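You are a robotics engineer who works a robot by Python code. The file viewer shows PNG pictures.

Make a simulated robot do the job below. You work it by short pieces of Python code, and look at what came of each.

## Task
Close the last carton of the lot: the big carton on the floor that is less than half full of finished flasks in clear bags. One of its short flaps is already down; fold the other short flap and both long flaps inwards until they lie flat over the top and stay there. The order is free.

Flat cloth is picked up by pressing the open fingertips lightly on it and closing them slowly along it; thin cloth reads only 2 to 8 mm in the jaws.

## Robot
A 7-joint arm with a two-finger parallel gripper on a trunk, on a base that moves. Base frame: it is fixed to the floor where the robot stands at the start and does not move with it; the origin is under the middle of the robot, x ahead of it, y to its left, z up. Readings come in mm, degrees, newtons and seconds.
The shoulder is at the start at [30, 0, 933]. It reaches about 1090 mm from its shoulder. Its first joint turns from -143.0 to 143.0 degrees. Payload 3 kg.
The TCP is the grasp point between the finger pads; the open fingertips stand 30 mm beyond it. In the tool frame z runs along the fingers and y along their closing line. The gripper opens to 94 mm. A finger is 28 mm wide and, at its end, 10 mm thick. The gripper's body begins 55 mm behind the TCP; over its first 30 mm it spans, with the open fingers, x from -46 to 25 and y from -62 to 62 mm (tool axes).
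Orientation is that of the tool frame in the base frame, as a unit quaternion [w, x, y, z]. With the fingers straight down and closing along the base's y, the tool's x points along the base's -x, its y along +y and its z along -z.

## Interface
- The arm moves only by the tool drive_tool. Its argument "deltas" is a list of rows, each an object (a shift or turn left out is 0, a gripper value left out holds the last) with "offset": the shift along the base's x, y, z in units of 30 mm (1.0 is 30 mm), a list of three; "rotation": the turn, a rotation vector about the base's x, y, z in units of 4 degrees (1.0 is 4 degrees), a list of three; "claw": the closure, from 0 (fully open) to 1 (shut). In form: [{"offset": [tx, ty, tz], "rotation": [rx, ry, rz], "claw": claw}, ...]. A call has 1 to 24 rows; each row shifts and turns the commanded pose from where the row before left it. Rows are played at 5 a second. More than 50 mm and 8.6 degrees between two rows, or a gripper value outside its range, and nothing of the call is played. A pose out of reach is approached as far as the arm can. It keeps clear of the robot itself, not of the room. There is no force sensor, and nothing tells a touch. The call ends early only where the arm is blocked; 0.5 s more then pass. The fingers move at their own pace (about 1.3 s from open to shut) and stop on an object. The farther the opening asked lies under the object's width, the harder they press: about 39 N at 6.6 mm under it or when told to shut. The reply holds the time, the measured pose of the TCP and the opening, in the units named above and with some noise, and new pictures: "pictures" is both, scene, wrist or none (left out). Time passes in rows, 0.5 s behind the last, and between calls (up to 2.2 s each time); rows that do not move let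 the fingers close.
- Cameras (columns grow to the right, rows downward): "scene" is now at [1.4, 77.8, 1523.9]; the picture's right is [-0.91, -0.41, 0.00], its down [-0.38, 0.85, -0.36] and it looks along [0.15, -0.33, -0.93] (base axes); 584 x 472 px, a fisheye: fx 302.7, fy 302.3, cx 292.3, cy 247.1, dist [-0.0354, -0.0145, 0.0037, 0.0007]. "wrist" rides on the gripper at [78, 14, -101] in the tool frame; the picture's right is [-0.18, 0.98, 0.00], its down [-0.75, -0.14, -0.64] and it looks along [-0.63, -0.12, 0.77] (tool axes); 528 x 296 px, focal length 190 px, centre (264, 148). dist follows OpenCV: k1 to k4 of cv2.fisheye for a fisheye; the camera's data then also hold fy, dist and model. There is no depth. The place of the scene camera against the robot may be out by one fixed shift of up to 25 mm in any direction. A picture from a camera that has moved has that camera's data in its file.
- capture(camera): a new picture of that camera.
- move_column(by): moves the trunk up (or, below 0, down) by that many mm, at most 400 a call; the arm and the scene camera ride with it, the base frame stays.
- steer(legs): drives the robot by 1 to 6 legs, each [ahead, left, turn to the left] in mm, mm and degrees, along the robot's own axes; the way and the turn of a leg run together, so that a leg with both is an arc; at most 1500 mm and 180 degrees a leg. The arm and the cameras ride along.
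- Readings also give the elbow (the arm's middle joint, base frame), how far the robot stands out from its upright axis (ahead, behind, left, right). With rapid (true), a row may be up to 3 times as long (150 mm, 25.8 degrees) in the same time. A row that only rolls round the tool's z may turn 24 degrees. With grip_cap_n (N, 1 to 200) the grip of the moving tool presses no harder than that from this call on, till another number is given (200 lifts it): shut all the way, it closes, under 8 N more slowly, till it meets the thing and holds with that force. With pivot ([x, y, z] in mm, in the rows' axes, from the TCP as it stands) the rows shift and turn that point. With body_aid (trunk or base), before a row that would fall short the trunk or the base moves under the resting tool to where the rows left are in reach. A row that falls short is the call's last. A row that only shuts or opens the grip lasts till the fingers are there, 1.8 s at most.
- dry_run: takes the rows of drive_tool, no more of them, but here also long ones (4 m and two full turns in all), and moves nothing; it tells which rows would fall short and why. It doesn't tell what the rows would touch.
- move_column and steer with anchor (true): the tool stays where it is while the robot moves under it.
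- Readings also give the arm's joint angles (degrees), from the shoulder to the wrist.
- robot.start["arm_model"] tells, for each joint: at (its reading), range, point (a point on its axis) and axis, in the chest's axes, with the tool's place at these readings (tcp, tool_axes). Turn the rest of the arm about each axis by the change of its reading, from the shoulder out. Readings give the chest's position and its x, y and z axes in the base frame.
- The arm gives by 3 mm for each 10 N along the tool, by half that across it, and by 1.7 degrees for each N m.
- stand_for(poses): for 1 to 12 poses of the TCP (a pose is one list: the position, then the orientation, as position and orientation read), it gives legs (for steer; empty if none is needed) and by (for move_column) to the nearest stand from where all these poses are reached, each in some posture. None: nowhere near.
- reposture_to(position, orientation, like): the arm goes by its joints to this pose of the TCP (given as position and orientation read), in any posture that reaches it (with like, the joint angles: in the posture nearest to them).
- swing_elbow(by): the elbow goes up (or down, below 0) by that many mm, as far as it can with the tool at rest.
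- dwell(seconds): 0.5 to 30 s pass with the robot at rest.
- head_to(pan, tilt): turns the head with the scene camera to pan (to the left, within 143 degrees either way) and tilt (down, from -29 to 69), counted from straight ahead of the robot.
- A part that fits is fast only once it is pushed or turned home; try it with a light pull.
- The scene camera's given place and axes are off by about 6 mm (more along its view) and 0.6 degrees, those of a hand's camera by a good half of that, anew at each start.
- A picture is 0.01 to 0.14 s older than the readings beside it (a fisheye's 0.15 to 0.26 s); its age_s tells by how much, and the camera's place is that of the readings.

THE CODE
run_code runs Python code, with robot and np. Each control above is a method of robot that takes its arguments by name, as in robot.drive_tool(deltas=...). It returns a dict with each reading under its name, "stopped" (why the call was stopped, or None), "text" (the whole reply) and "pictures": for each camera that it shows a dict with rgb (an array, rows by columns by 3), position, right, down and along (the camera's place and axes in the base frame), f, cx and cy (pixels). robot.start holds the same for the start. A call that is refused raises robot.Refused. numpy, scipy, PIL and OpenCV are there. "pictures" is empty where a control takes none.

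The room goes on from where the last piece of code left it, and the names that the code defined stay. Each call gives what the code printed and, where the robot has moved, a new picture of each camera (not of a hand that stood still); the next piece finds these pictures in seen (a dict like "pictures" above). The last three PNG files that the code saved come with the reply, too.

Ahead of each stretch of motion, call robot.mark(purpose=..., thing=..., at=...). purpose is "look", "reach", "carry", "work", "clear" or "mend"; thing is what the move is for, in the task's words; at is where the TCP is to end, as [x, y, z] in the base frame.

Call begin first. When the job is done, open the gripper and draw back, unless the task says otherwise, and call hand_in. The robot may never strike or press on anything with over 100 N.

Request:
begin()

```text
The code runs in /workdir/runs/start0.
time: 0.0
position: [517.8, -145.8, 678.9]
orientation: [-0.002, 0.0, 1.0, 0.0]
width: 94.2
joint angles: [8.1, 22.3, 9.6, 22.9, -20.8, 7.1, -6.5]
elbow: [442.0, -137.8, 1130.8]
trunk travel left (down, up): [-25.0, 365.0]
robot x, y, heading: [-0.4, -0.7, -0.0]
stands out: [570.0, 286.0, 262.0, 249.0]
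chest position: [2.5, -1.1, 1017.7]
chest axes: [[1.0, 0.0, -0.0027], [0.0, 1.0, 0.0006], [0.0027, -0.0006, 1.0]]
head pan, tilt: [-66.0, 68.8]
at 0 s; pictures: scene, wrist
```

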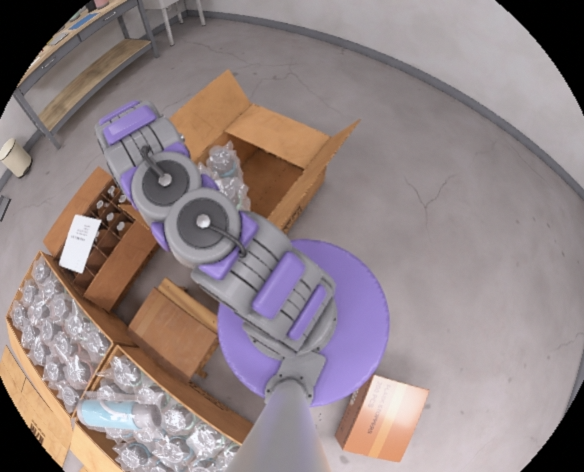

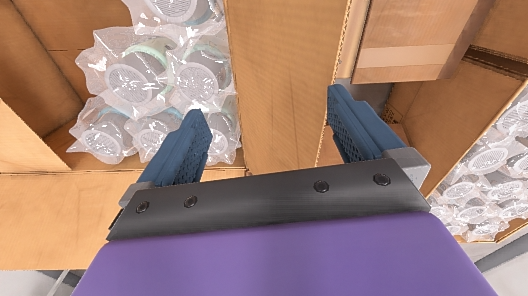

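```python
import numpy as np, cv2
from PIL import Image
s=robot.start
for k,v in s.items():
    if k not in('pictures',): print(k, v)
for c,p in s['pictures'].items():
    print(c,{k:v for k,v in p.items() if k!='rgb'})
    im=Image.fromarray(p['rgb']); im.resize((im.width*3,im.height*3),Image.LANCZOS).save(f'{c}0.png')
```

```text
stopped None
text time: 0.0
position: [517.8, -145.8, 678.9]
orientation: [-0.002, 0.0, 1.0, 0.0]
width: 94.2
joint angles: [8.1, 22.3, 9.6, 22.9, -20.8, 7.1, -6.5]
elbow: [442.0, -137.8, 1130.8]
trunk travel left (down, up): [-25.0, 365.0]
robot x, y, heading: [-0.4, -0.7, -0.0]
stands out: [570.0, 286.0, 262.0, 249.0]
chest position: [2.5, -1.1, 1017.7]
chest axes: [[1.0, 0.0, -0.0027], [0.0, 1.0, 0.0006], [0.0027, -0.0006, 1.0]]
head pan, tilt: [-66.0, 68.8]
time 0.0
position [517.8, -145.8, 678.9]
orientation [-0.002, 0.0, 1.0, 0.0]
width 94.2
joint angles [8.1, 22.3, 9.6, 22.9, -20.8, 7.1, -6.5]
elbow [442.0, -137.8, 1130.8]
trunk travel left (down, up) [-25.0, 365.0]
robot x, y, heading [-0.4, -0.7, -0.0]
stands out [570.0, 286.0, 262.0, 249.0]
chest position [2.5, -1.1, 1017.7]
chest axes [[1.0, 0.0, -0.0027], [0.0, 1.0, 0.0006], [0.0027, -0.0006, 1.0]]
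head pan, tilt [-66.0, 68.8]
arm_model {'at': [8.08, 22.32, 9.63, 22.94, -20.77, 7.1, -6.45], 'range': [[-141.0, 141.0], [-24.0, 37.0], [-36.0, 36.0], [-17.0, 37.0], [-164.0, 164.0], [-39.0, 39.0], [-172.0, 172.0]], 'point': [[27.5, 0.5, -84.1], [100.0, -9.7, 112.7], [221.6, -38.5, 166.1], [440.9, -137.3, 113.8], [465.8, -140.1, 50.4], [513.6, -145.6, -139.9], [513.8, -145.7, -199.9]], 'axis': [[0.0027, -0.0006, -1.0], [0.4217, 2.9702, -0.0005], [0.7801, -0.1111, -1.8382], [1.7313, 3.5683, 0.5191], [0.3648, -0.0417, -0.9301], [0.3373, 2.981, -0.0014], [0.0042, -0.0009, -1.0]], 'slides': [False, False, False, False, False, False, False], 'tcp': [514.4, -145.8, -334.9], 'tool_axes': [[-1.0, 0.0001, -0.0042], [0.0001, 1.0, -0.0009], [0.0042, -0.0009, -1.0]]}
scene {'position': array([1.4000e+00, 7.7800e+01, 1.5239e+03]), 'right': array([-0.9133, -0.4072,  0.0022]), 'down': array([-0.3805,  0.8515, -0.3609]), 'along': array([ 0.1451, -0.3304, -0.9326]), 'f': 302.7, 'cx': 292.3, 'cy': 247.1, 'fy': 302.3, 'dist': array([-0.0354, -0.0145,  0.0037,  0.0007]), 'model': 'fisheye', 'age_s': 0.228}
wrist {'position': array([ 439.3, -131.6,  779. ]), 'right': array([ 1.843e-01,  9.829e-01, -2.000e-04]), 'down': array([ 0.7544, -0.1413,  0.6409]), 'along': array([ 0.63  , -0.1183, -0.7675]), 'f': 189.6, 'cx': 264.0, 'cy': 148.0, 'age_s': 0.055}
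at 0 s; pictures: scene0.png, wrist0.png
```

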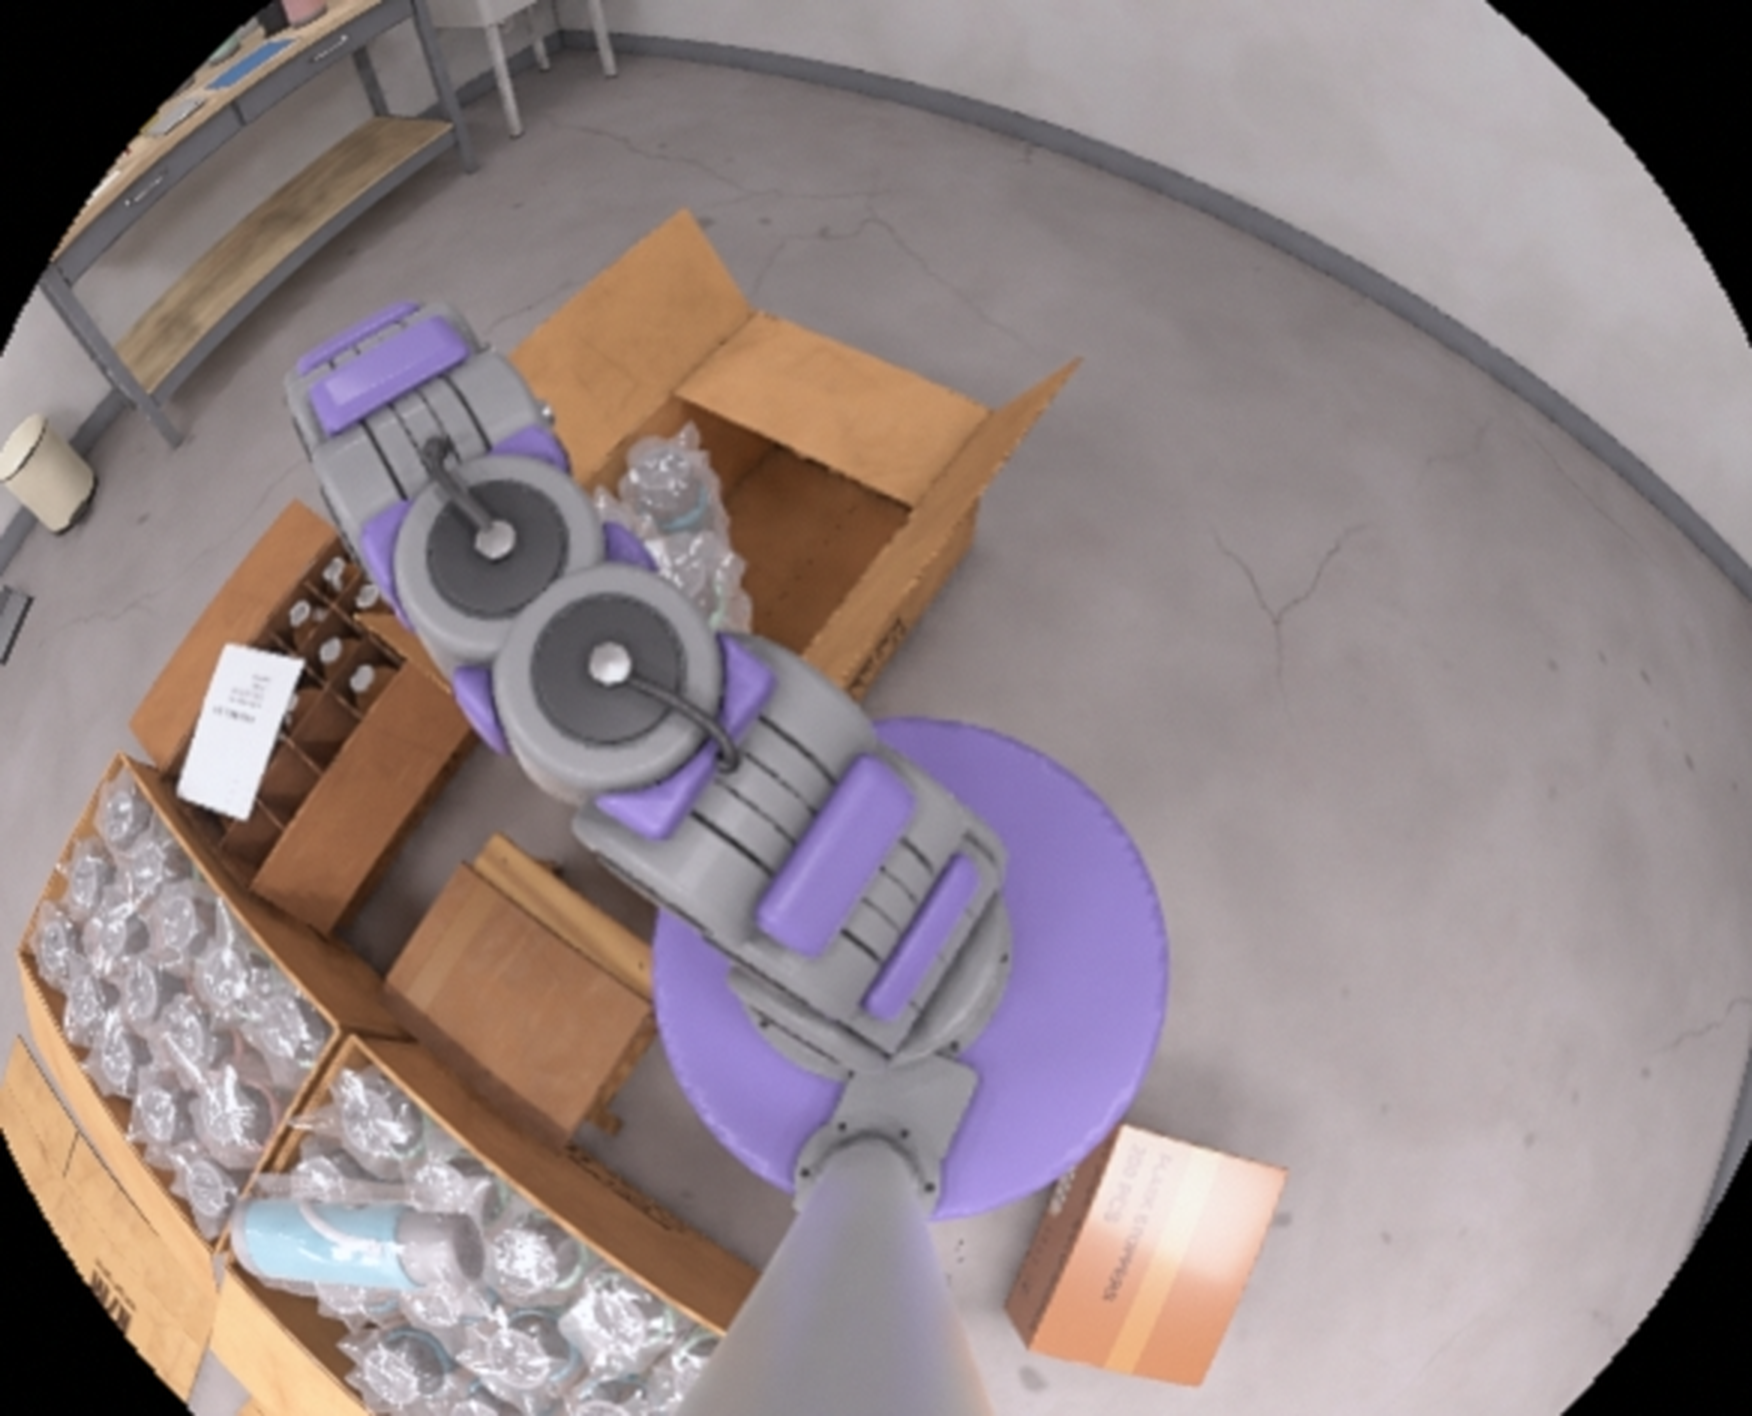

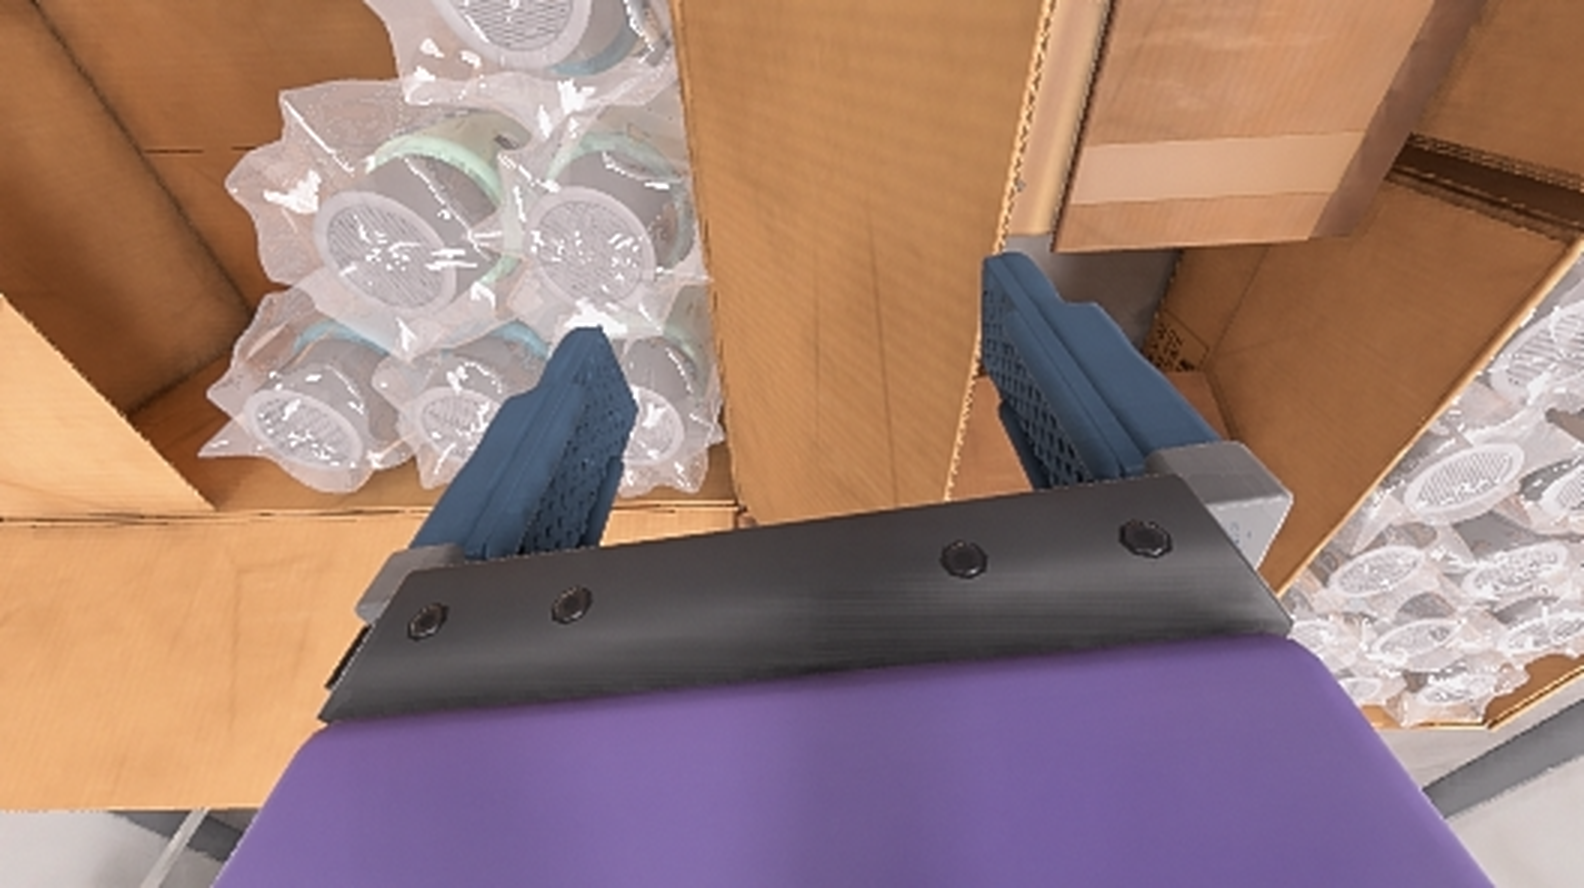

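```python
def ray(p,u,v):
    if p.get('model')=='fisheye':
        K=np.array([[p['f'],0,p['cx']],[0,p['fy'],p['cy']],[0,0,1.]])
        xd=np.array([(u-p['cx'])/p['f'],(v-p['cy'])/p['fy']]); rd=np.linalg.norm(xd); k=p['dist']
        th=rd
        for _ in range(30):
            f=th*(1+k[0]*th**2+k[1]*th**4+k[2]*th**6+k[3]*th**8)-rd
            df=1+3*k[0]*th**2+5*k[1]*th**4+7*k[2]*th**6+9*k[3]*th**8
            th-=f/df
        c=np.r_[xd/max(rd,1e-9)*np.sin(th),np.cos(th)]
    else:
        c=np.array([(u-p['cx'])/p['f'],(v-p['cy'])/p['f'],1.]); c/=np.linalg.norm(c)
    d=c[0]*np.array(p['right'])+c[1]*np.array(p['down'])+c[2]*np.array(p['along'])
    return np.array(p['position'],float), d/np.linalg.norm(d)
def proj(p,X):
    X=np.atleast_2d(np.array(X,float))-np.array(p['position'])
    c=np.stack([X@p['right'],X@p['down'],X@p['along']],1)
    if p.get('model')=='fisheye':
        r=np.hypot(c[:,0],c[:,1]); th=np.arctan2(r,c[:,2]); k=p['dist']
        rd=th*(1+k[0]*th**2+k[1]*th**4+k[2]*th**6+k[3]*th**8)
        return np.stack([p['cx']+p['f']*c[:,0]/r*rd,p['cy']+p['fy']*c[:,1]/r*rd],1)
    z=np.where(c[:,2]>1,c[:,2],np.nan)
    return np.stack([p['cx']+p['f']*c[:,0]/z,p['cy']+p['f']*c[:,1]/z],1)
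def atz(p,u,v,z):
    o,d=ray(p,u,v); return o+d*(z-o[2])/d[2]
def tri(*rs):
    A=np.zeros((3,3));b=np.zeros(3)
    for o,d in rs:
        M=np.eye(3)-np.outer(d,d);A+=M;b+=M@o
    X=np.linalg.solve(A,b)
    return X,[float(np.linalg.norm(np.cross(X-o,d))) for o,d in rs]
np.set_printoptions(precision=1,suppress=True)
S0=s['pictures']['scene'];W0=s['pictures']['wrist']
def sc(x,y,k=3): return ((x+.5)/k-.5,(y+.5)/k-.5)
print('short flap down free corner far', tri(ray(S0,*sc(678,397)),ray(W0,*sc(213,509))))
for name,uv in dict(cFR=(757,313),cNR=(992,410),fFar=(678,397),fNear=(912,507),farTip=(686,209),nearTip=(1083,357),shortTipFar=(355,617),floor=(975,541)).items():
    print(name,[atz(S0,*sc(*uv),z) for z in (0,300,400,500)])
for name,uv in dict(cFL=(742,510),f=(213,509),edge=(5,520),hinge=(675,5),tip1=(1052,5),tip2=(948,497),far1=(5,810),far2=(260,808)).items():
    print(name,[atz(W0,*sc(*uv),z) for z in (300,400,500,550)])
def crop(p,box,k,name):
    im=Image.fromarray(p['rgb']).crop(box); im.resize((im.width*k,im.height*k),Image.BICUBIC).save(name)
crop(S0,(100,50,380,270),6,'c0.png')
```

```text
short flap down free corner far (array([ 735. , -755.5,  400.5]), [7.072850657343721, 7.072850657343912])
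cFR [array([  978.5, -1384.8,     0. ]), array([  786.1, -1096.8,   300. ]), array([  722. , -1000.9,   400. ]), array([ 657.9, -904.9,  500. ])]
cNR [array([  330.8, -1298.3,     0. ]), array([  266. , -1027.4,   300. ]), array([ 244.4, -937.1,  400. ]), array([ 222.7, -846.8,  500. ])]
fFar [array([ 1007.9, -1055.2,     0. ]), array([ 809.8, -832.2,  300. ]), array([ 743.7, -757.8,  400. ]), array([ 677.7, -683.5,  500. ])]
fNear [array([ 386.2, -965.8,    0. ]), array([ 310.5, -760.4,  300. ]), array([ 285.2, -691.9,  400. ]), array([ 260. , -623.4,  500. ])]
farTip [array([ 1422.7, -1751.6,     0. ]), array([ 1142.9, -1391.5,   300. ]), array([ 1049.6, -1271.4,   400. ]), array([  956.4, -1151.4,   500. ])]
nearTip [array([  193.2, -1574.1,     0. ]), array([  155.5, -1248.9,   300. ]), array([  142.9, -1140.5,   400. ]), array([  130.3, -1032.1,   500. ])]
shortTipFar [array([1418. , -261.6,    0. ]), array([1139.1, -194.8,  300. ]), array([1046.2, -172.5,  400. ]), array([ 953.2, -150.2,  500. ])]
floor [array([ 237.2, -940.6,    0. ]), array([ 190.8, -740.1,  300. ]), array([ 175.3, -673.3,  400. ]), array([ 159.8, -606.5,  500. ])]
cFL [array([ 922.1, -285.2,  300. ]), array([ 821.3, -253.1,  400. ]), array([ 720.5, -221. ,  500. ]), array([ 670.1, -205. ,  550. ])]
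f [array([ 802.4, -914.6,  300. ]), array([ 726.6, -751.2,  400. ]), array([ 650.8, -587.7,  500. ]), array([ 612.9, -506. ,  550. ])]
edge [array([  772., -1183.,   300.]), array([ 702.5, -963.5,  400. ]), array([ 633.1, -744. ,  500. ]), array([ 598.3, -634.3,  550. ])]
hinge [array([ 442.4, -212.3,  300. ]), array([ 441.8, -195.5,  400. ]), array([ 441.1, -178.6,  500. ]), array([ 440.8, -170.2,  550. ])]
tip1 [array([488.7,  34.7, 300. ]), array([478.4,  -0. , 400. ]), array([468.1, -34.7, 500. ]), array([462.9, -52.1, 550. ])]
tip2 [array([945.5, -39.3, 300. ]), array([839.8, -58.6, 400. ]), array([734.1, -77.8, 500. ]), array([681.3, -87.5, 550. ])]
far1 [array([ 1594.9, -2245.2,   300. ]), array([ 1353.7, -1803.9,   400. ]), array([ 1112.4, -1362.7,   500. ]), array([  991.8, -1142.1,   550. ])]
far2 [array([ 1694.3, -1641.6,   300. ]), array([ 1432.3, -1326.4,   400. ]), array([ 1170.3, -1011.1,   500. ]), array([1039.3, -853.5,  550. ])]
at 0 s; pictures: c0.png
```

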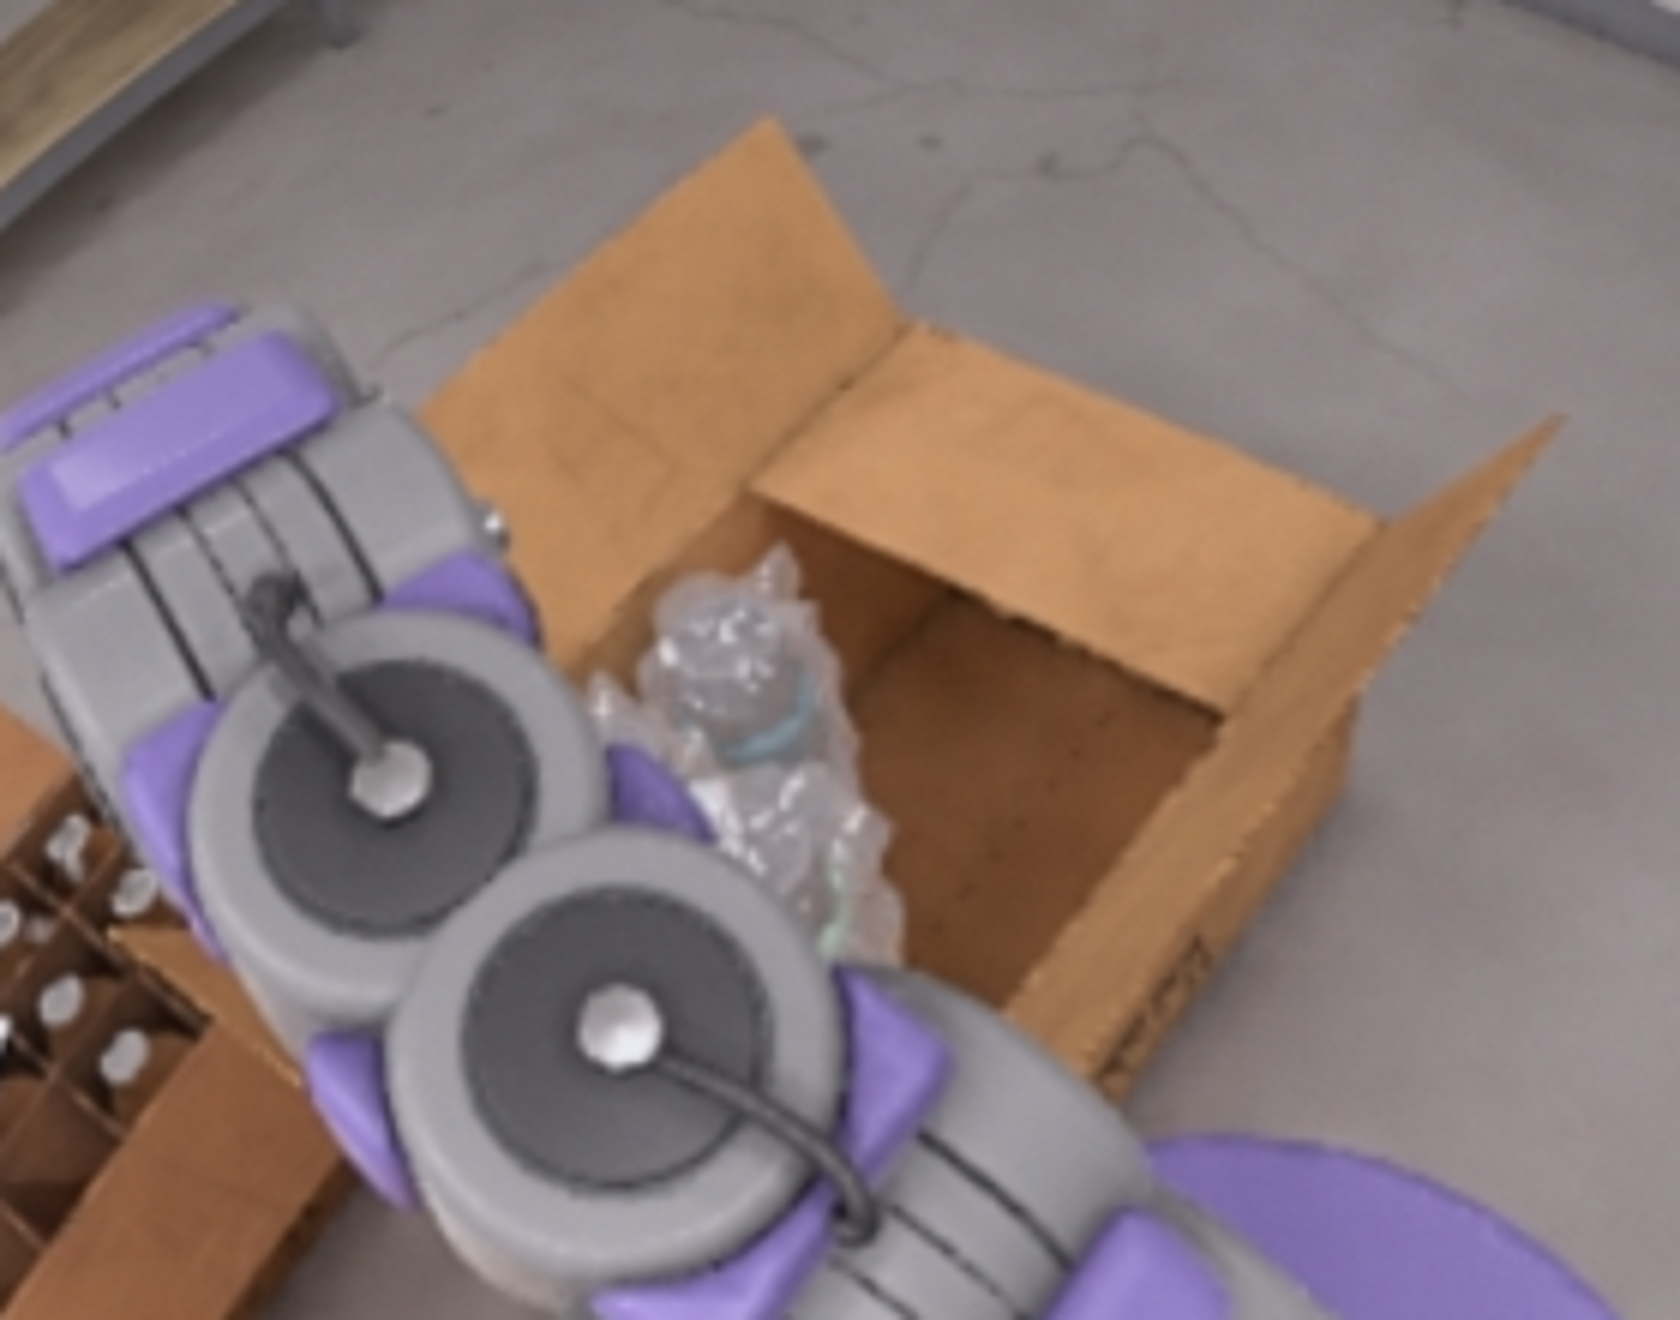

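```python
from scipy.optimize import least_squares
from scipy.spatial.transform import Rotation as Rot
from PIL import ImageDraw
# carton frame: a = across (near->far), b = along (right->left)
def frame(P):
    c,s_=np.cos(np.radians(P['yaw'])),np.sin(np.radians(P['yaw']))
    return np.array([P['cx'],P['cy'],0.]),np.array([c,s_,0]),np.array([-s_,c,0])
def C(P,a,b,z):
    o,ea,eb=frame(P); return o+a*ea+b*eb+np.array([0,0,z])
def model(P):
    W,L,H,F,Fs=P['W']/2,P['L']/2,P['H'],P['F'],P['Fs']
    M={}
    for n,sa in(('F',1),('N',-1)):
        for m,sb in(('L',1),('R',-1)):
            M['c'+n+m]=C(P,sa*W,sb*L,H); M['g'+n+m]=C(P,sa*W,sb*L,0)
            t=np.radians(P['a'+n]); M['t'+n+m]=C(P,sa*(W-F*np.cos(t)),sb*(L-4),H+F*np.sin(t))
            t=np.radians(P['a'+m]); M['s'+m+n]=C(P,sa*(W-6),sb*(L-Fs*np.cos(t)),H-3+Fs*np.sin(t))
    return M
EDG=[('cFL','cFR'),('cNL','cNR'),('cFL','cNL'),('cFR','cNR'),('tFL','tFR'),('tNL','tNR'),('cFL','tFL'),('cFR','tFR'),('cNL','tNL'),('cNR','tNR'),('sLF','sLN'),('sRF','sRN'),('cFL','sLF'),('cNL','sLN'),('cFR','sRF'),('cNR','sRN'),('gNL','gNR'),('gNR','cNR'),('gNL','cNL'),('gFR','cFR'),('gFR','gNR'),('gFR','gFL')]
def adj(p,d):
    q=dict(p); R=Rot.from_rotvec(np.radians(d[3:6])).as_matrix()
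    q['position']=np.array(p['position'])+d[:3]
    for k in('right','down','along'): q[k]=R@np.array(p[k])
    return q
def draw(p,P,name,k=3,box=None,extra=None):
    im=Image.fromarray(p['rgb']); box=box or (0,0,im.width,im.height)
    im=im.crop(box); im=im.resize((im.width*k,im.height*k),Image.BICUBIC); D=ImageDraw.Draw(im); M=model(P)
    for a,b in EDG:
        uv=(proj(p,np.linspace(M[a],M[b],40))+.5-np.array(box[:2]))*k-.5
        for i in range(0,39,2):
            if np.isfinite(uv[i:i+2]).all() and np.abs(uv[i:i+2]).max()<1e4: D.line([tuple(uv[i]),tuple(uv[i+1])],fill=(0,255,0),width=1)
    if extra is not None:
        for u in (proj(p,extra)+.5-np.array(box[:2]))*k-.5:
            if np.isfinite(u).all(): D.ellipse([u[0]-3,u[1]-3,u[0]+3,u[1]+3],outline=(255,0,0))
    im.save(name)
def c6(x,y): return ((x+.5)/6-.5+100,(y+.5)/6-.5+50)
obs=[]  # (pic, kind, names, uv)
for n,uv in [('tFR',(772,116)),('cFR',(912,320)),('sRF',(750,488)),('cNR',(1385,524)),('tNR',(1567,413)),('gNR',(1347,785)),('sLF',(112,930))]:
    obs.append((S0,'S',(n,),c6(*uv)))
for n,uv in [(('sRF','sRN'),(1222,716)),(('tNL','tNR'),(1365,690)),(('tNL','tNR'),(1240,835)),(('cNL','cNR'),(1222,716)),(('cNL','cNR'),(1003,1015)),(('gNL','gNR'),(1125,1105)),(('sLF','sLN'),(300,1085)),(('tFL','tFR'),(420,412)),(('cFL','cFR'),(580,660))]:
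    obs.append((S0,'S',n,c6(*uv)))
for n,uv in [(('cFL',),(742,512)),(('cFL','cFR'),(5,520)),(('tFL','tFR'),(5,810)),(('tFL','tFR'),(260,808)),(('cFL','cNL'),(675,5)),(('sLF','sLN'),(1050,5)),(('sLF','sLN'),(948,497)),(('sRF','sRN'),(2,295)),(('sRF',),(213,509))]:
    obs.append((W0,'W',n,sc(*uv)))
P=dict(cx=530,cy=-595,yaw=-8,W=485,L=755,H=400,F=240,Fs=240,aF=140,aN=110,aL=130,aR=0)
def fit(P,obs,keys):
    def un(x):
        Q=dict(P); Q.update(zip(keys,x)); return Q,x[len(keys):len(keys)+6],x[len(keys)+6:]
    def res(x):
        Q,ds,dw=un(x); M=model(Q); r=[]
        for p,k,n,uv in obs:
            q=adj(p,ds if k=='S' else dw); o,d=ray(q,*uv)
            if len(n)==1: r+=list((proj(q,M[n[0]])[0]-uv)/0.7)
            else:
                nn=np.cross(M[n[0]]-o,M[n[1]]-o); r.append(d@nn/np.linalg.norm(nn)*p['f']/0.7)
        r+=list(ds/np.array([12,12,12,.5,.5,.5]))+list(dw/np.array([3,3,3,.3,.3,.3]))
        r.append((Q['F']-Q['W']/2)/6); r.append((Q['F']-Q['Fs'])/10)
        return np.array(r)
    R=least_squares(res,np.r_[[P[k] for k in keys],np.zeros(12)])
    sd=np.sqrt(np.diag(np.linalg.inv(R.jac.T@R.jac)))
    return un(R.x)+(R.fun,sd)
P,ds,dw,r,sd=fit(P,obs,list(P))
print({k:round(v,1) for k,v in P.items()},ds,dw);print(r);print(sd)
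for k,v in model(P).items(): print(k,v)
draw(adj(S0,ds),P,'a.png',5,(90,50,390,330));draw(adj(W0,dw),P,'b.png')
```

```text
{'cx': np.float64(522.7), 'cy': np.float64(-591.9), 'yaw': np.float64(-9.0), 'W': np.float64(483.8), 'L': np.float64(758.7), 'H': np.float64(404.3), 'F': np.float64(244.9), 'Fs': np.float64(242.8), 'aF': np.float64(122.2), 'aN': np.float64(121.4), 'aL': np.float64(120.1), 'aR': np.float64(-1.1)} [-14.3  -5.   -6.5   0.2  -0.2  -0.3] [ 0.9  0.3  0.4 -0.2 -0.1  0.1]
[ 0.1 -0.   0.8  0.1  0.1  0.7  0.2 -0.7 -0.2 -0.1 -0.5  0.6 -0.   0.6
  0.   1.6 -1.7 -1.7  0.2  1.4  0.5 -0.1  1.4 -0.8 -0.4  0.8 -0.2 -0.
 -0.6 -0.   0.1  0.1  0.   0.4 -1.2 -0.4 -0.5  0.3 -0.4 -0.6  0.3  0.1
  0.1 -0.8 -0.2  0.2  0.5  0.2]
[5.  5.9 0.3 5.4 7.6 4.6 3.1 3.2 1.5 0.7 0.9 0.8 8.3 7.3 8.3 0.3 0.3 0.3
 3.  2.9 2.8 0.2 0.3 0.3]
cFL [ 820.8 -254.8  404.3]
gFL [ 820.8 -254.8    0. ]
tFL [ 949.1 -279.1  611.5]
sLF [ 833.9 -133.5  611.3]
cFR [  702.5 -1004.3   404.3]
gFR [  702.5 -1004.3     0. ]
tFR [  832.1 -1020.7   611.5]
sRF [ 734.4 -763.6  396.8]
cNL [ 342.9 -179.4  404.3]
gNL [ 342.9 -179.4    0. ]
tNL [ 216.3 -163.5  613.4]
sLN [367.8 -60.  611.3]
cNR [ 224.6 -928.9  404.3]
gNR [ 224.6 -928.9    0. ]
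tNR [  99.3 -905.1  613.4]
sRN [ 268.4 -690.1  396.8]
at 0 s; pictures: a.png, b.png
```

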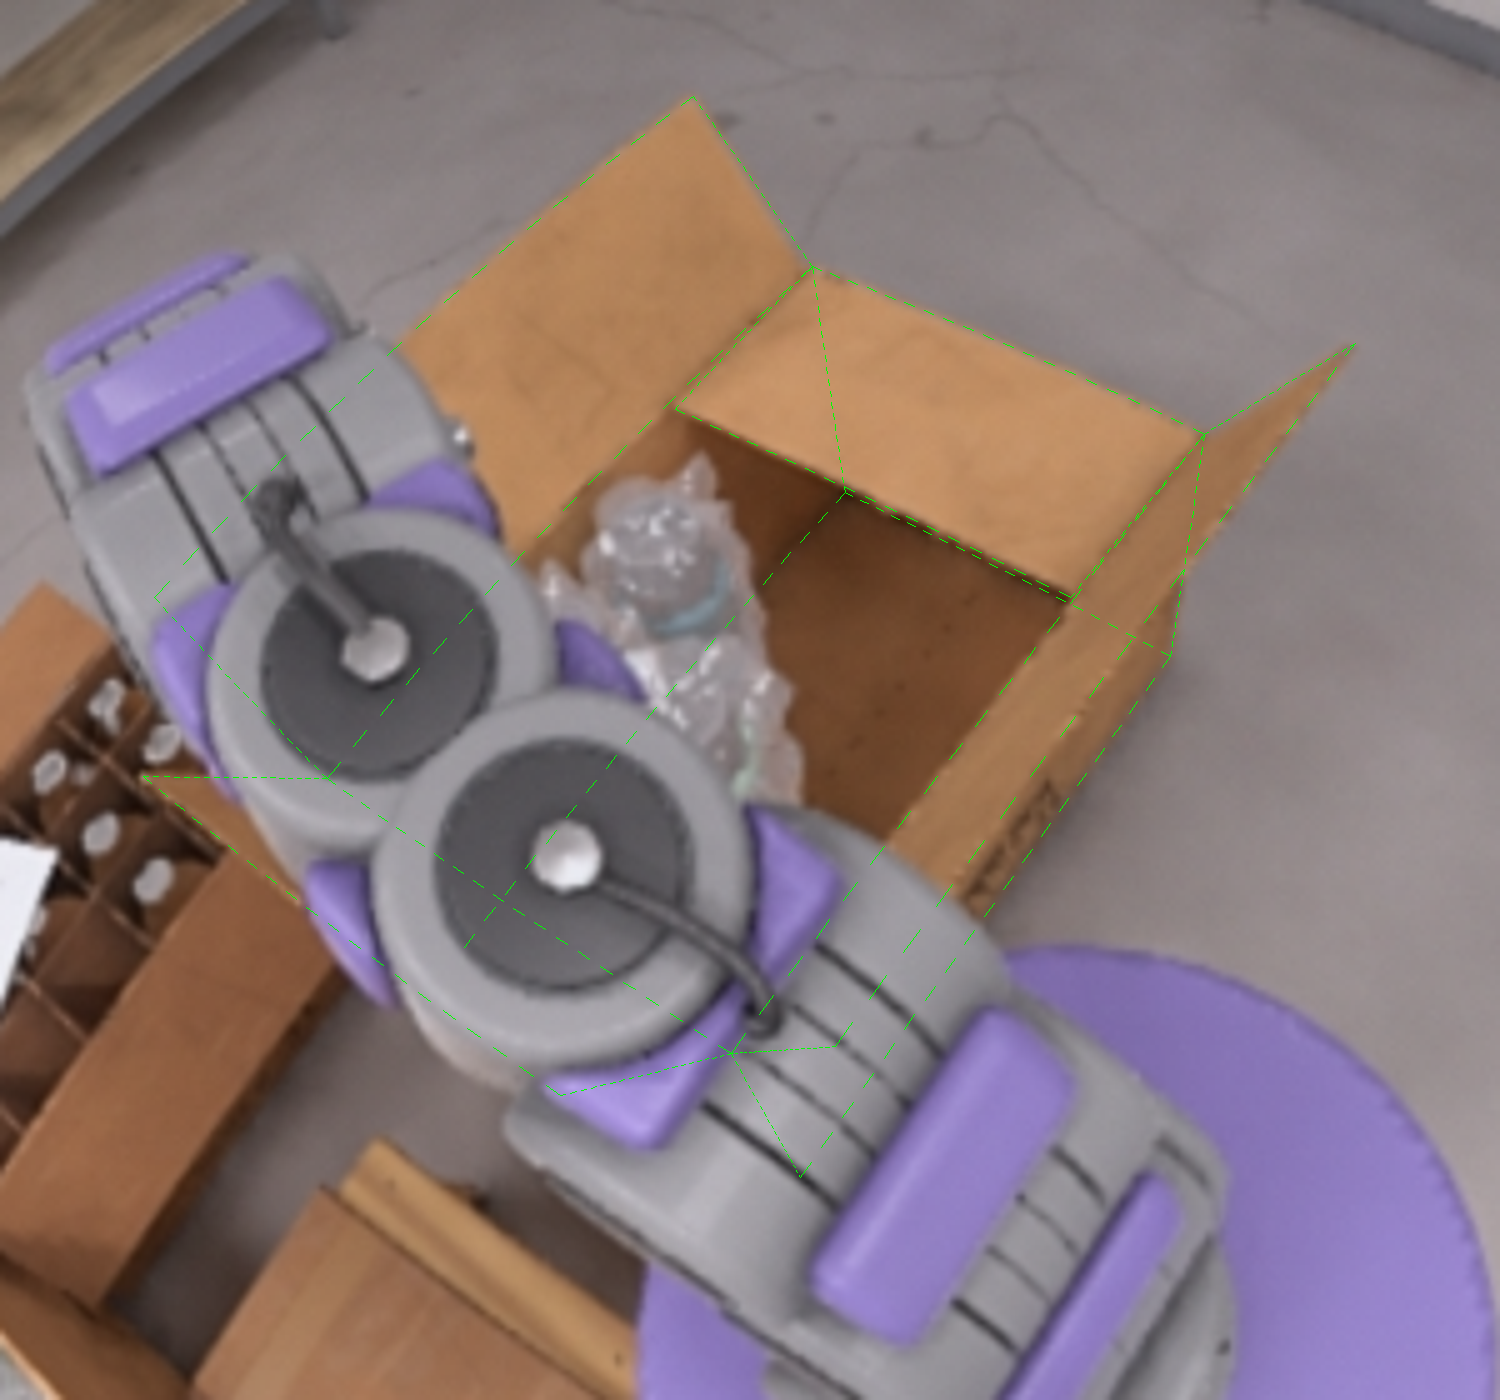

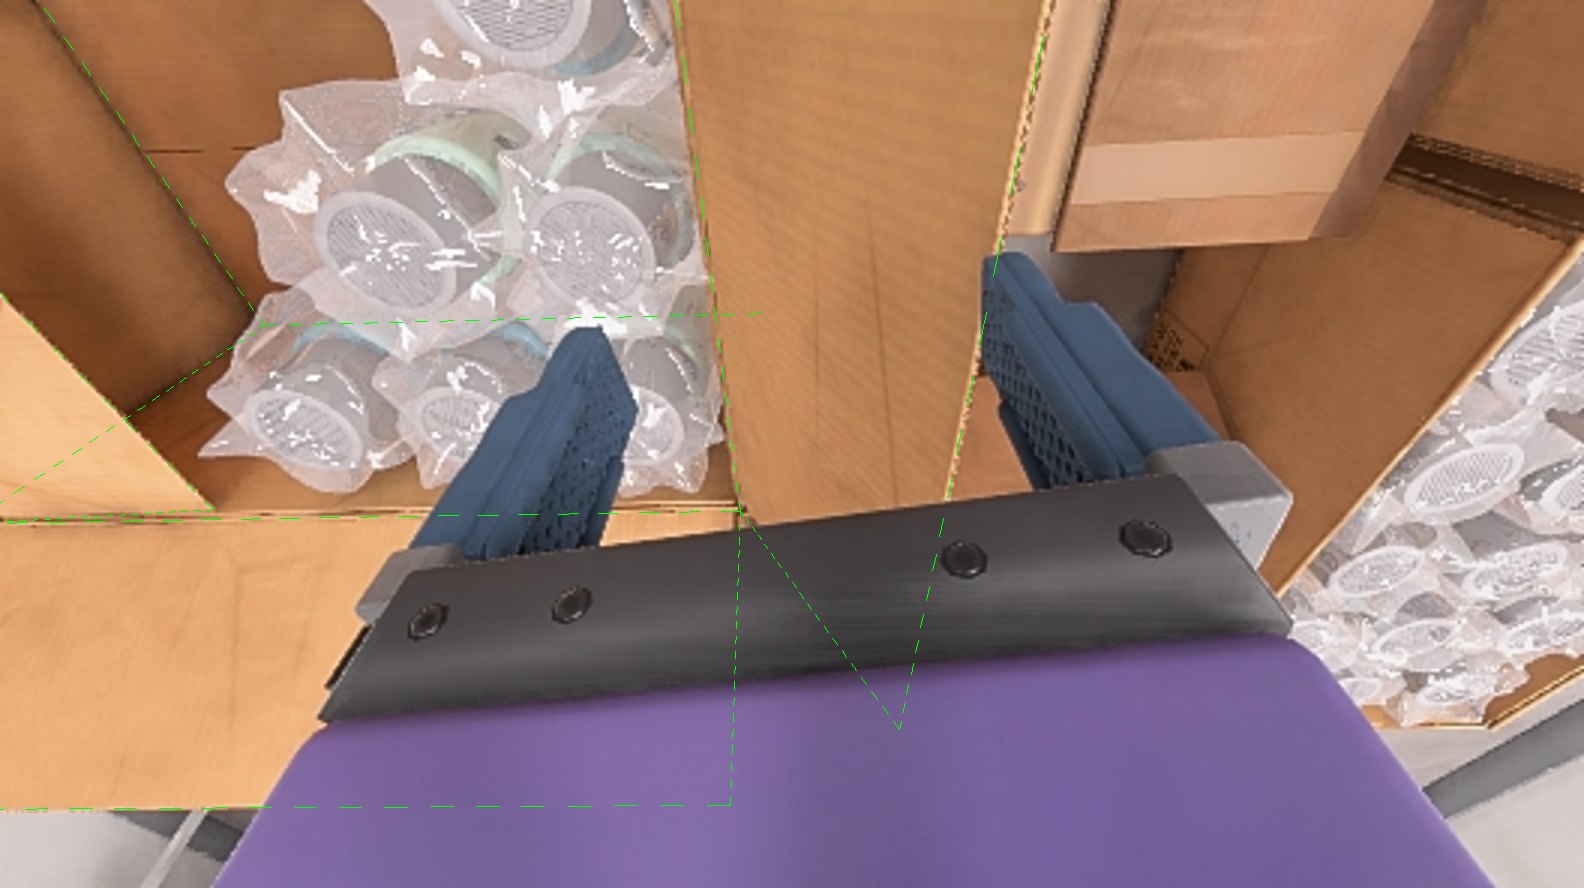

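```python
S0a,W0a=adj(S0,ds),adj(W0,dw)
def toC(X):
    o,ea,eb=frame(P); X=np.array(X)-o; return np.array([X@ea,X@eb,X[2]])
X,e=tri(ray(S0a,*c6(722,635)),ray(W0a,*sc(303,428)));print('flask lid',X,toC(X),e)
X,e=tri(ray(S0a,*c6(785,542)),ray(W0a,*sc(200,457)));print('bag tip',X,toC(X),e)
for uv in[(303,428),(450,420),(650,425),(385,250),(590,245),(520,15)]:
    print(uv,[toC(atz(W0a,*sc(*uv),z)) for z in(330,370)])
def q2R(q): return Rot.from_quat([q[1],q[2],q[3],q[0]])
def R2q(R): q=R.as_quat(); return [float(q[3]),float(q[0]),float(q[1]),float(q[2])]
Rdown=Rot.from_quat([0,1,0,0])
def Rz(d): return Rot.from_euler('z',d,degrees=True)
cur=dict(p=np.array(s['position']),R=q2R(s['orientation']))
def rows_for(poses,p0=None,R0=None,claws=None):
    p0=cur['p'] if p0 is None else p0; R0=cur['R'] if R0 is None else R0; rows=[]
    for i,(p,R) in enumerate(poses):
        r={'offset':[float(v) for v in (np.array(p)-p0)/30],'rotation':[float(v) for v in np.degrees((R*R0.inv()).as_rotvec())/4]}
        if claws is not None and claws[i] is not None: r['claw']=float(claws[i])
        rows.append(r); p0,R0=np.array(p),R
    return rows
Rc=Rz(-9)*Rdown
for b in (0,100,200,280):
    r=robot.dry_run(deltas=rows_for([(C(P,0,b,700),Rc),(C(P,410,b,700),Rc),(C(P,410,b,610),Rc),(C(P,242,b,630),Rc),(C(P,100,b,570),Rc),(C(P,40,b,420),Rc)]))
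    print(b,r['text'])
for b in (0,100,200):
    r=robot.dry_run(deltas=rows_for([(C(P,0,b,700),Rc),(C(P,-410,b,700),Rc),(C(P,-410,b,610),Rc),(C(P,-242,b,630),Rc),(C(P,-100,b,570),Rc),(C(P,-40,b,420),Rc)]))
    print(b,r['text'])
```

```text
flask lid [ 672.8 -620.2  385.5] [152.7  -4.6 385.5] [4.974290003894562, 4.974290003894665]
bag tip [ 675.6 -723.4  393.7] [ 171.5 -106.2  393.7] [0.49133543378052286, 0.49133543378052197]
(303, 428) [array([188.8, -64.5, 330. ]), array([158.3, -19.4, 370. ])]
(450, 420) [array([182.4,  88.6, 330. ]), array([152.5, 120.1, 370. ])]
(650, 425) [array([193.6, 287.1, 330. ]), array([162.7, 300.9, 370. ])]
(385, 250) [array([ 11. , 107.8, 330. ]), array([ -3.7, 137.6, 370. ])]
(590, 245) [array([ 11.3, 273.7, 330. ]), array([ -3.4, 288.7, 370. ])]
(520, 15) [array([-135.4,  267.1,  330. ]), array([-137. ,  282.7,  370. ])]
0 would fall short: row 1, 2, 3, 4, 5, 6 (row 1: joint 2 at its end (1 is at the shoulder); short by 63.0 mm and 1.0 degrees; no clear posture reaches the last pose from here; it does with the base 212.0 mm ahead and -212.0 to the left; with body_aid the robot looks for a place from which the rows are in reach)
100 would fall short: row 2, 3, 4, 5, 6 (row 2: joint 2 at its end (1 is at the shoulder); short by 393.0 mm and 0.0 degrees; no clear posture reaches the last pose from here; it does with the base 212.0 mm ahead and -212.0 to the left; with body_aid the robot looks for a place from which the rows are in reach)
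200 would fall short: row 2, 3, 4, 5, 6 (row 2: joint 2 at its end (1 is at the shoulder); short by 335.0 mm and 0.0 degrees; no clear posture reaches the last pose from here; it does with the base 141.0 mm ahead and -141.0 to the left; with body_aid the robot looks for a place from which the rows are in reach)
280 would fall short: row 2, 3, 4, 5, 6 (row 2: joint 2 at its end (1 is at the shoulder); short by 303.0 mm and 0.0 degrees; no clear posture reaches the last pose from here; it does with the base 200.0 mm ahead and 0.0 to the left; with body_aid the robot looks for a place from which the rows are in reach)
0 would fall short: row 1, 2, 5, 6 (row 1: joint 2 at its end (1 is at the shoulder); short by 63.0 mm and 1.0 degrees; no clear posture reaches the last pose from here; it does with the base 212.0 mm ahead and -212.0 to the left; with body_aid the robot looks for a place from which the rows are in reach)
100 would fall short: row 6 (row 6: joint 2 at its end (1 is at the shoulder); short by 110.0 mm and 0.0 degrees; no clear posture reaches the last pose from here; it does with the base 141.0 mm ahead and -141.0 to the left; with body_aid the robot looks for a place from which the rows are in reach)
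200 would fall short: row 6 (row 6: joint 2 at its end (1 is at the shoulder); short by 61.0 mm and 0.0 degrees; no clear posture reaches the last pose from here; it does with the base 200.0 mm ahead and 0.0 to the left; with body_aid the robot looks for a place from which the rows are in reach)
at 0 s; pictures: scene, wrist
```

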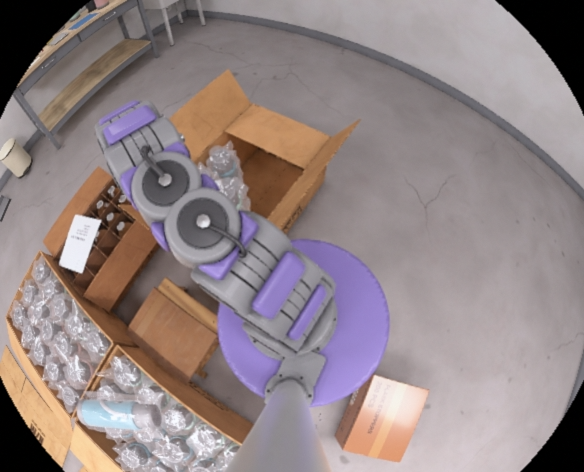

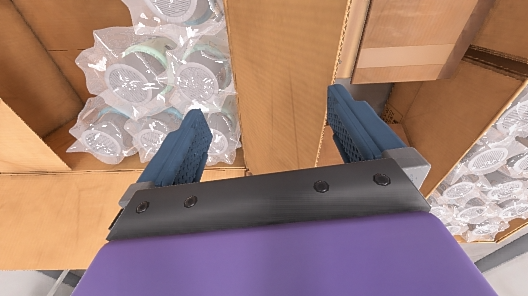

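```python
import re
def short(poses):
    r=robot.dry_run(deltas=rows_for(poses)); return r['text']
def tilt(az,t,roll=0): # fingers lean outward by t degrees along azimuth az
    return Rz(az)*Rot.from_euler('y',-t,degrees=True)*Rz(roll)*Rdown
print(tilt(0,30).apply([0,0,1]))
import time
t0=time.time()
for z in (425,520,620,700):
    out=[]
    for t in (0,15,30,45,60):
        rs=np.arange(500,1101,30)
        tx=short([(np.array([r,0,z]),tilt(0,t)) for r in rs])
        m=re.search(r'row ([\d, ]+) \(',tx)
        bad=[int(i) for i in m.group(1).replace(' ','').split(',')] if m else []
        ok=[int(rs[i]) for i in range(len(rs)) if i+1 not in bad]
        out.append((t,(min(ok),max(ok)) if ok else tx[:100]))
    print(z,out)
print(tx,time.time()-t0)
```

```text
[ 0.5  0.  -0.9]
425 [(0, (500, 530)), (15, (500, 590)), (30, (500, 590)), (45, 'would fall short: row 1, 2, 3, 4, 5, 6, 7, 8, 9, 10, 11, 12, 13, 14, 15, 16, 17, 18, 19, 20, 21 (row'), (60, 'would fall short: row 1, 2, 3, 4, 5, 6, 7, 8, 9, 10, 11, 12, 13, 14, 15, 16, 17, 18, 19, 20, 21 (row')]
520 [(0, (500, 650)), (15, (500, 710)), (30, (500, 740)), (45, (500, 740)), (60, (500, 710))]
620 [(0, (500, 710)), (15, (500, 770)), (30, (500, 830)), (45, (500, 860)), (60, (500, 860))]
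700 [(0, (500, 740)), (15, (500, 800)), (30, (500, 860)), (45, (500, 890)), (60, (500, 890))]
would fall short: row 15, 16, 17, 18, 19, 20, 21 (row 15: joint 2 at its end (1 is at the shoulder); short by 5.0 mm and 0.0 degrees; no clear posture reaches the last pose from here; it does with the base 200.0 mm ahead and 0.0 to the left; with body_aid the robot looks for a place from which the rows are in reach) 25.318482398986816
at 0 s; pictures: scene, wrist
```

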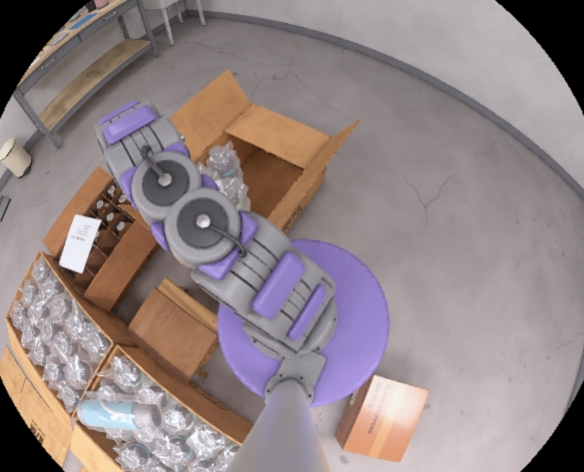

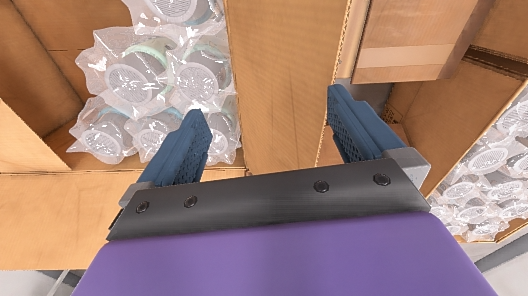

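```python
for uv in [(560,50),(800,75),(1000,135),(1200,230),(1400,345),(1600,490),(1745,630),(468,172),(515,137),(610,75),(178,445)]:
    X=atz(S0a,*sc(*uv),0);print('wall/leg',uv,X,toC(X))
for z in (300,400,500,600,700):
    print(z,[round(float(np.linalg.norm(atz(S0a,*sc(*uv),z)[:2]))) for uv in [(920,717),(1090,790),(1168,960),(1120,1120),(940,1218),(700,1100),(655,960)]])
for uv in [(468,863),(655,1008),(565,1150),(385,980),(497,836)]:
    print('small',[atz(S0a,*sc(*uv),z) for z in (150,250,350)])
print(tri(ray(S0a,*sc(468,863)),ray(W0a,*sc(1055,250))),tri(ray(S0a,*sc(385,980)),ray(W0a,*sc(1312,240))))
for uv in [(1125,1126),(1287,1168),(1200,1386),(1030,1347)]:
    print('orange',[atz(S0a,*sc(*uv),z) for z in (150,250)])
print(atz(S0a,*sc(1005,1305),0))
# top view on floor
def topview(p,z,name,x0=-1000,x1=1600,y0=-2200,y1=800,res=2.5):
    xs=np.arange(x1,x0,-res);ys=np.arange(y1,y0,-res)
    X,Y=np.meshgrid(xs,ys,indexing='ij');uv=proj(p,np.stack([X.ravel(),Y.ravel(),np.full(X.size,z)],1)).astype(np.float32)
    im=cv2.remap(p['rgb'],uv[:,0].reshape(X.shape),uv[:,1].reshape(X.shape),cv2.INTER_CUBIC)
    im=np.ascontiguousarray(im)
    for x in range(int(np.ceil(x0/500))*500,x1,500): cv2.line(im,(0,int((x1-x)/res)),(im.shape[1],int((x1-x)/res)),(0,255,0),1);cv2.putText(im,f'x{x}',(2,int((x1-x)/res)),0,.5,(255,255,0))
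    for y in range(int(np.ceil(y0/500))*500,y1,500): cv2.line(im,(int((y1-y)/res),0),(int((y1-y)/res),im.shape[0]),(0,255,0),1);cv2.putText(im,f'y{y}',(int((y1-y)/res),14),0,.5,(255,255,0))
    Image.fromarray(im).save(name)
topview(S0a,0,'top.png')
```

```text
wall/leg (560, 50) [ 2771.5 -2846.4     0. ] [ 2572.8 -1876.5     0. ]
wall/leg (800, 75) [ 1522.9 -2715.5     0. ] [ 1319.  -1941.7     0. ]
wall/leg (1000, 135) [  708.6 -2535.9     0. ] [  486.7 -1891.3     0. ]
wall/leg (1200, 230) [    8.1 -2326.5     0. ] [ -237.9 -1793.7     0. ]
wall/leg (1400, 345) [ -654.3 -2183.6     0. ] [ -914.4 -1755.8     0. ]
wall/leg (1600, 490) [-1415.  -2059.2     0. ] [-1685.3 -1751.4     0. ]
wall/leg (1745, 630) [-2161.3 -1929.4     0. ] [-2442.7 -1739.6     0. ]
wall/leg (468, 172) [ 2389.4 -1839.7     0. ] [2038.4 -941.6    0. ]
wall/leg (515, 137) [ 2364.6 -2079.9     0. ] [ 2051.4 -1182.7     0. ]
wall/leg (610, 75) [ 2299.8 -2593.2     0. ] [ 2067.4 -1699.9     0. ]
wall/leg (178, 445) [2585.5 -496.1    0. ] [2022.7  416.2    0. ]
300 [439, 431, 390, 339, 279, 281, 335]
400 [397, 390, 356, 313, 262, 262, 308]
500 [355, 350, 321, 286, 244, 243, 280]
600 [313, 309, 287, 260, 227, 223, 253]
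700 [271, 268, 253, 234, 209, 205, 226]
small [array([742.3,  64.1, 150. ]), array([687. ,  64.8, 250. ]), array([631.8,  65.4, 350. ])]
small [array([338.6, 126.1, 150. ]), array([312.9, 122.2, 250. ]), array([287.2, 118.3, 350. ])]
small [array([372.2, 400.9, 150. ]), array([344.1, 376.9, 250. ]), array([315.9, 352.9, 350. ])]
small [array([789.4, 317.5, 150. ]), array([730.7, 299.6, 250. ]), array([672. , 281.7, 350. ])]
small [array([716.2,  -0.6, 150. ]), array([662.9,   4.8, 250. ]), array([609.5,  10.2, 350. ])]
(array([676.7,  64.9, 268.4]), [0.1736808076412693, 0.17368080764117563]) (array([716.8, 296.2, 264. ]), [4.936402843164214, 4.936402843164187])
orange [array([-390.7,   11.3,  150. ]), array([-363.1,   15.8,  250. ])]
orange [array([-684.9,   -5.4,  150. ]), array([-635.8,    0.3,  250. ])]
orange [array([-704.8,  387.7,  150. ]), array([-654.2,  364.7,  250. ])]
orange [array([-401.3,  394.6,  150. ]), array([-372.9,  371.1,  250. ])]
[-369.4  369.4    0. ]
at 0 s; pictures: top.png
```

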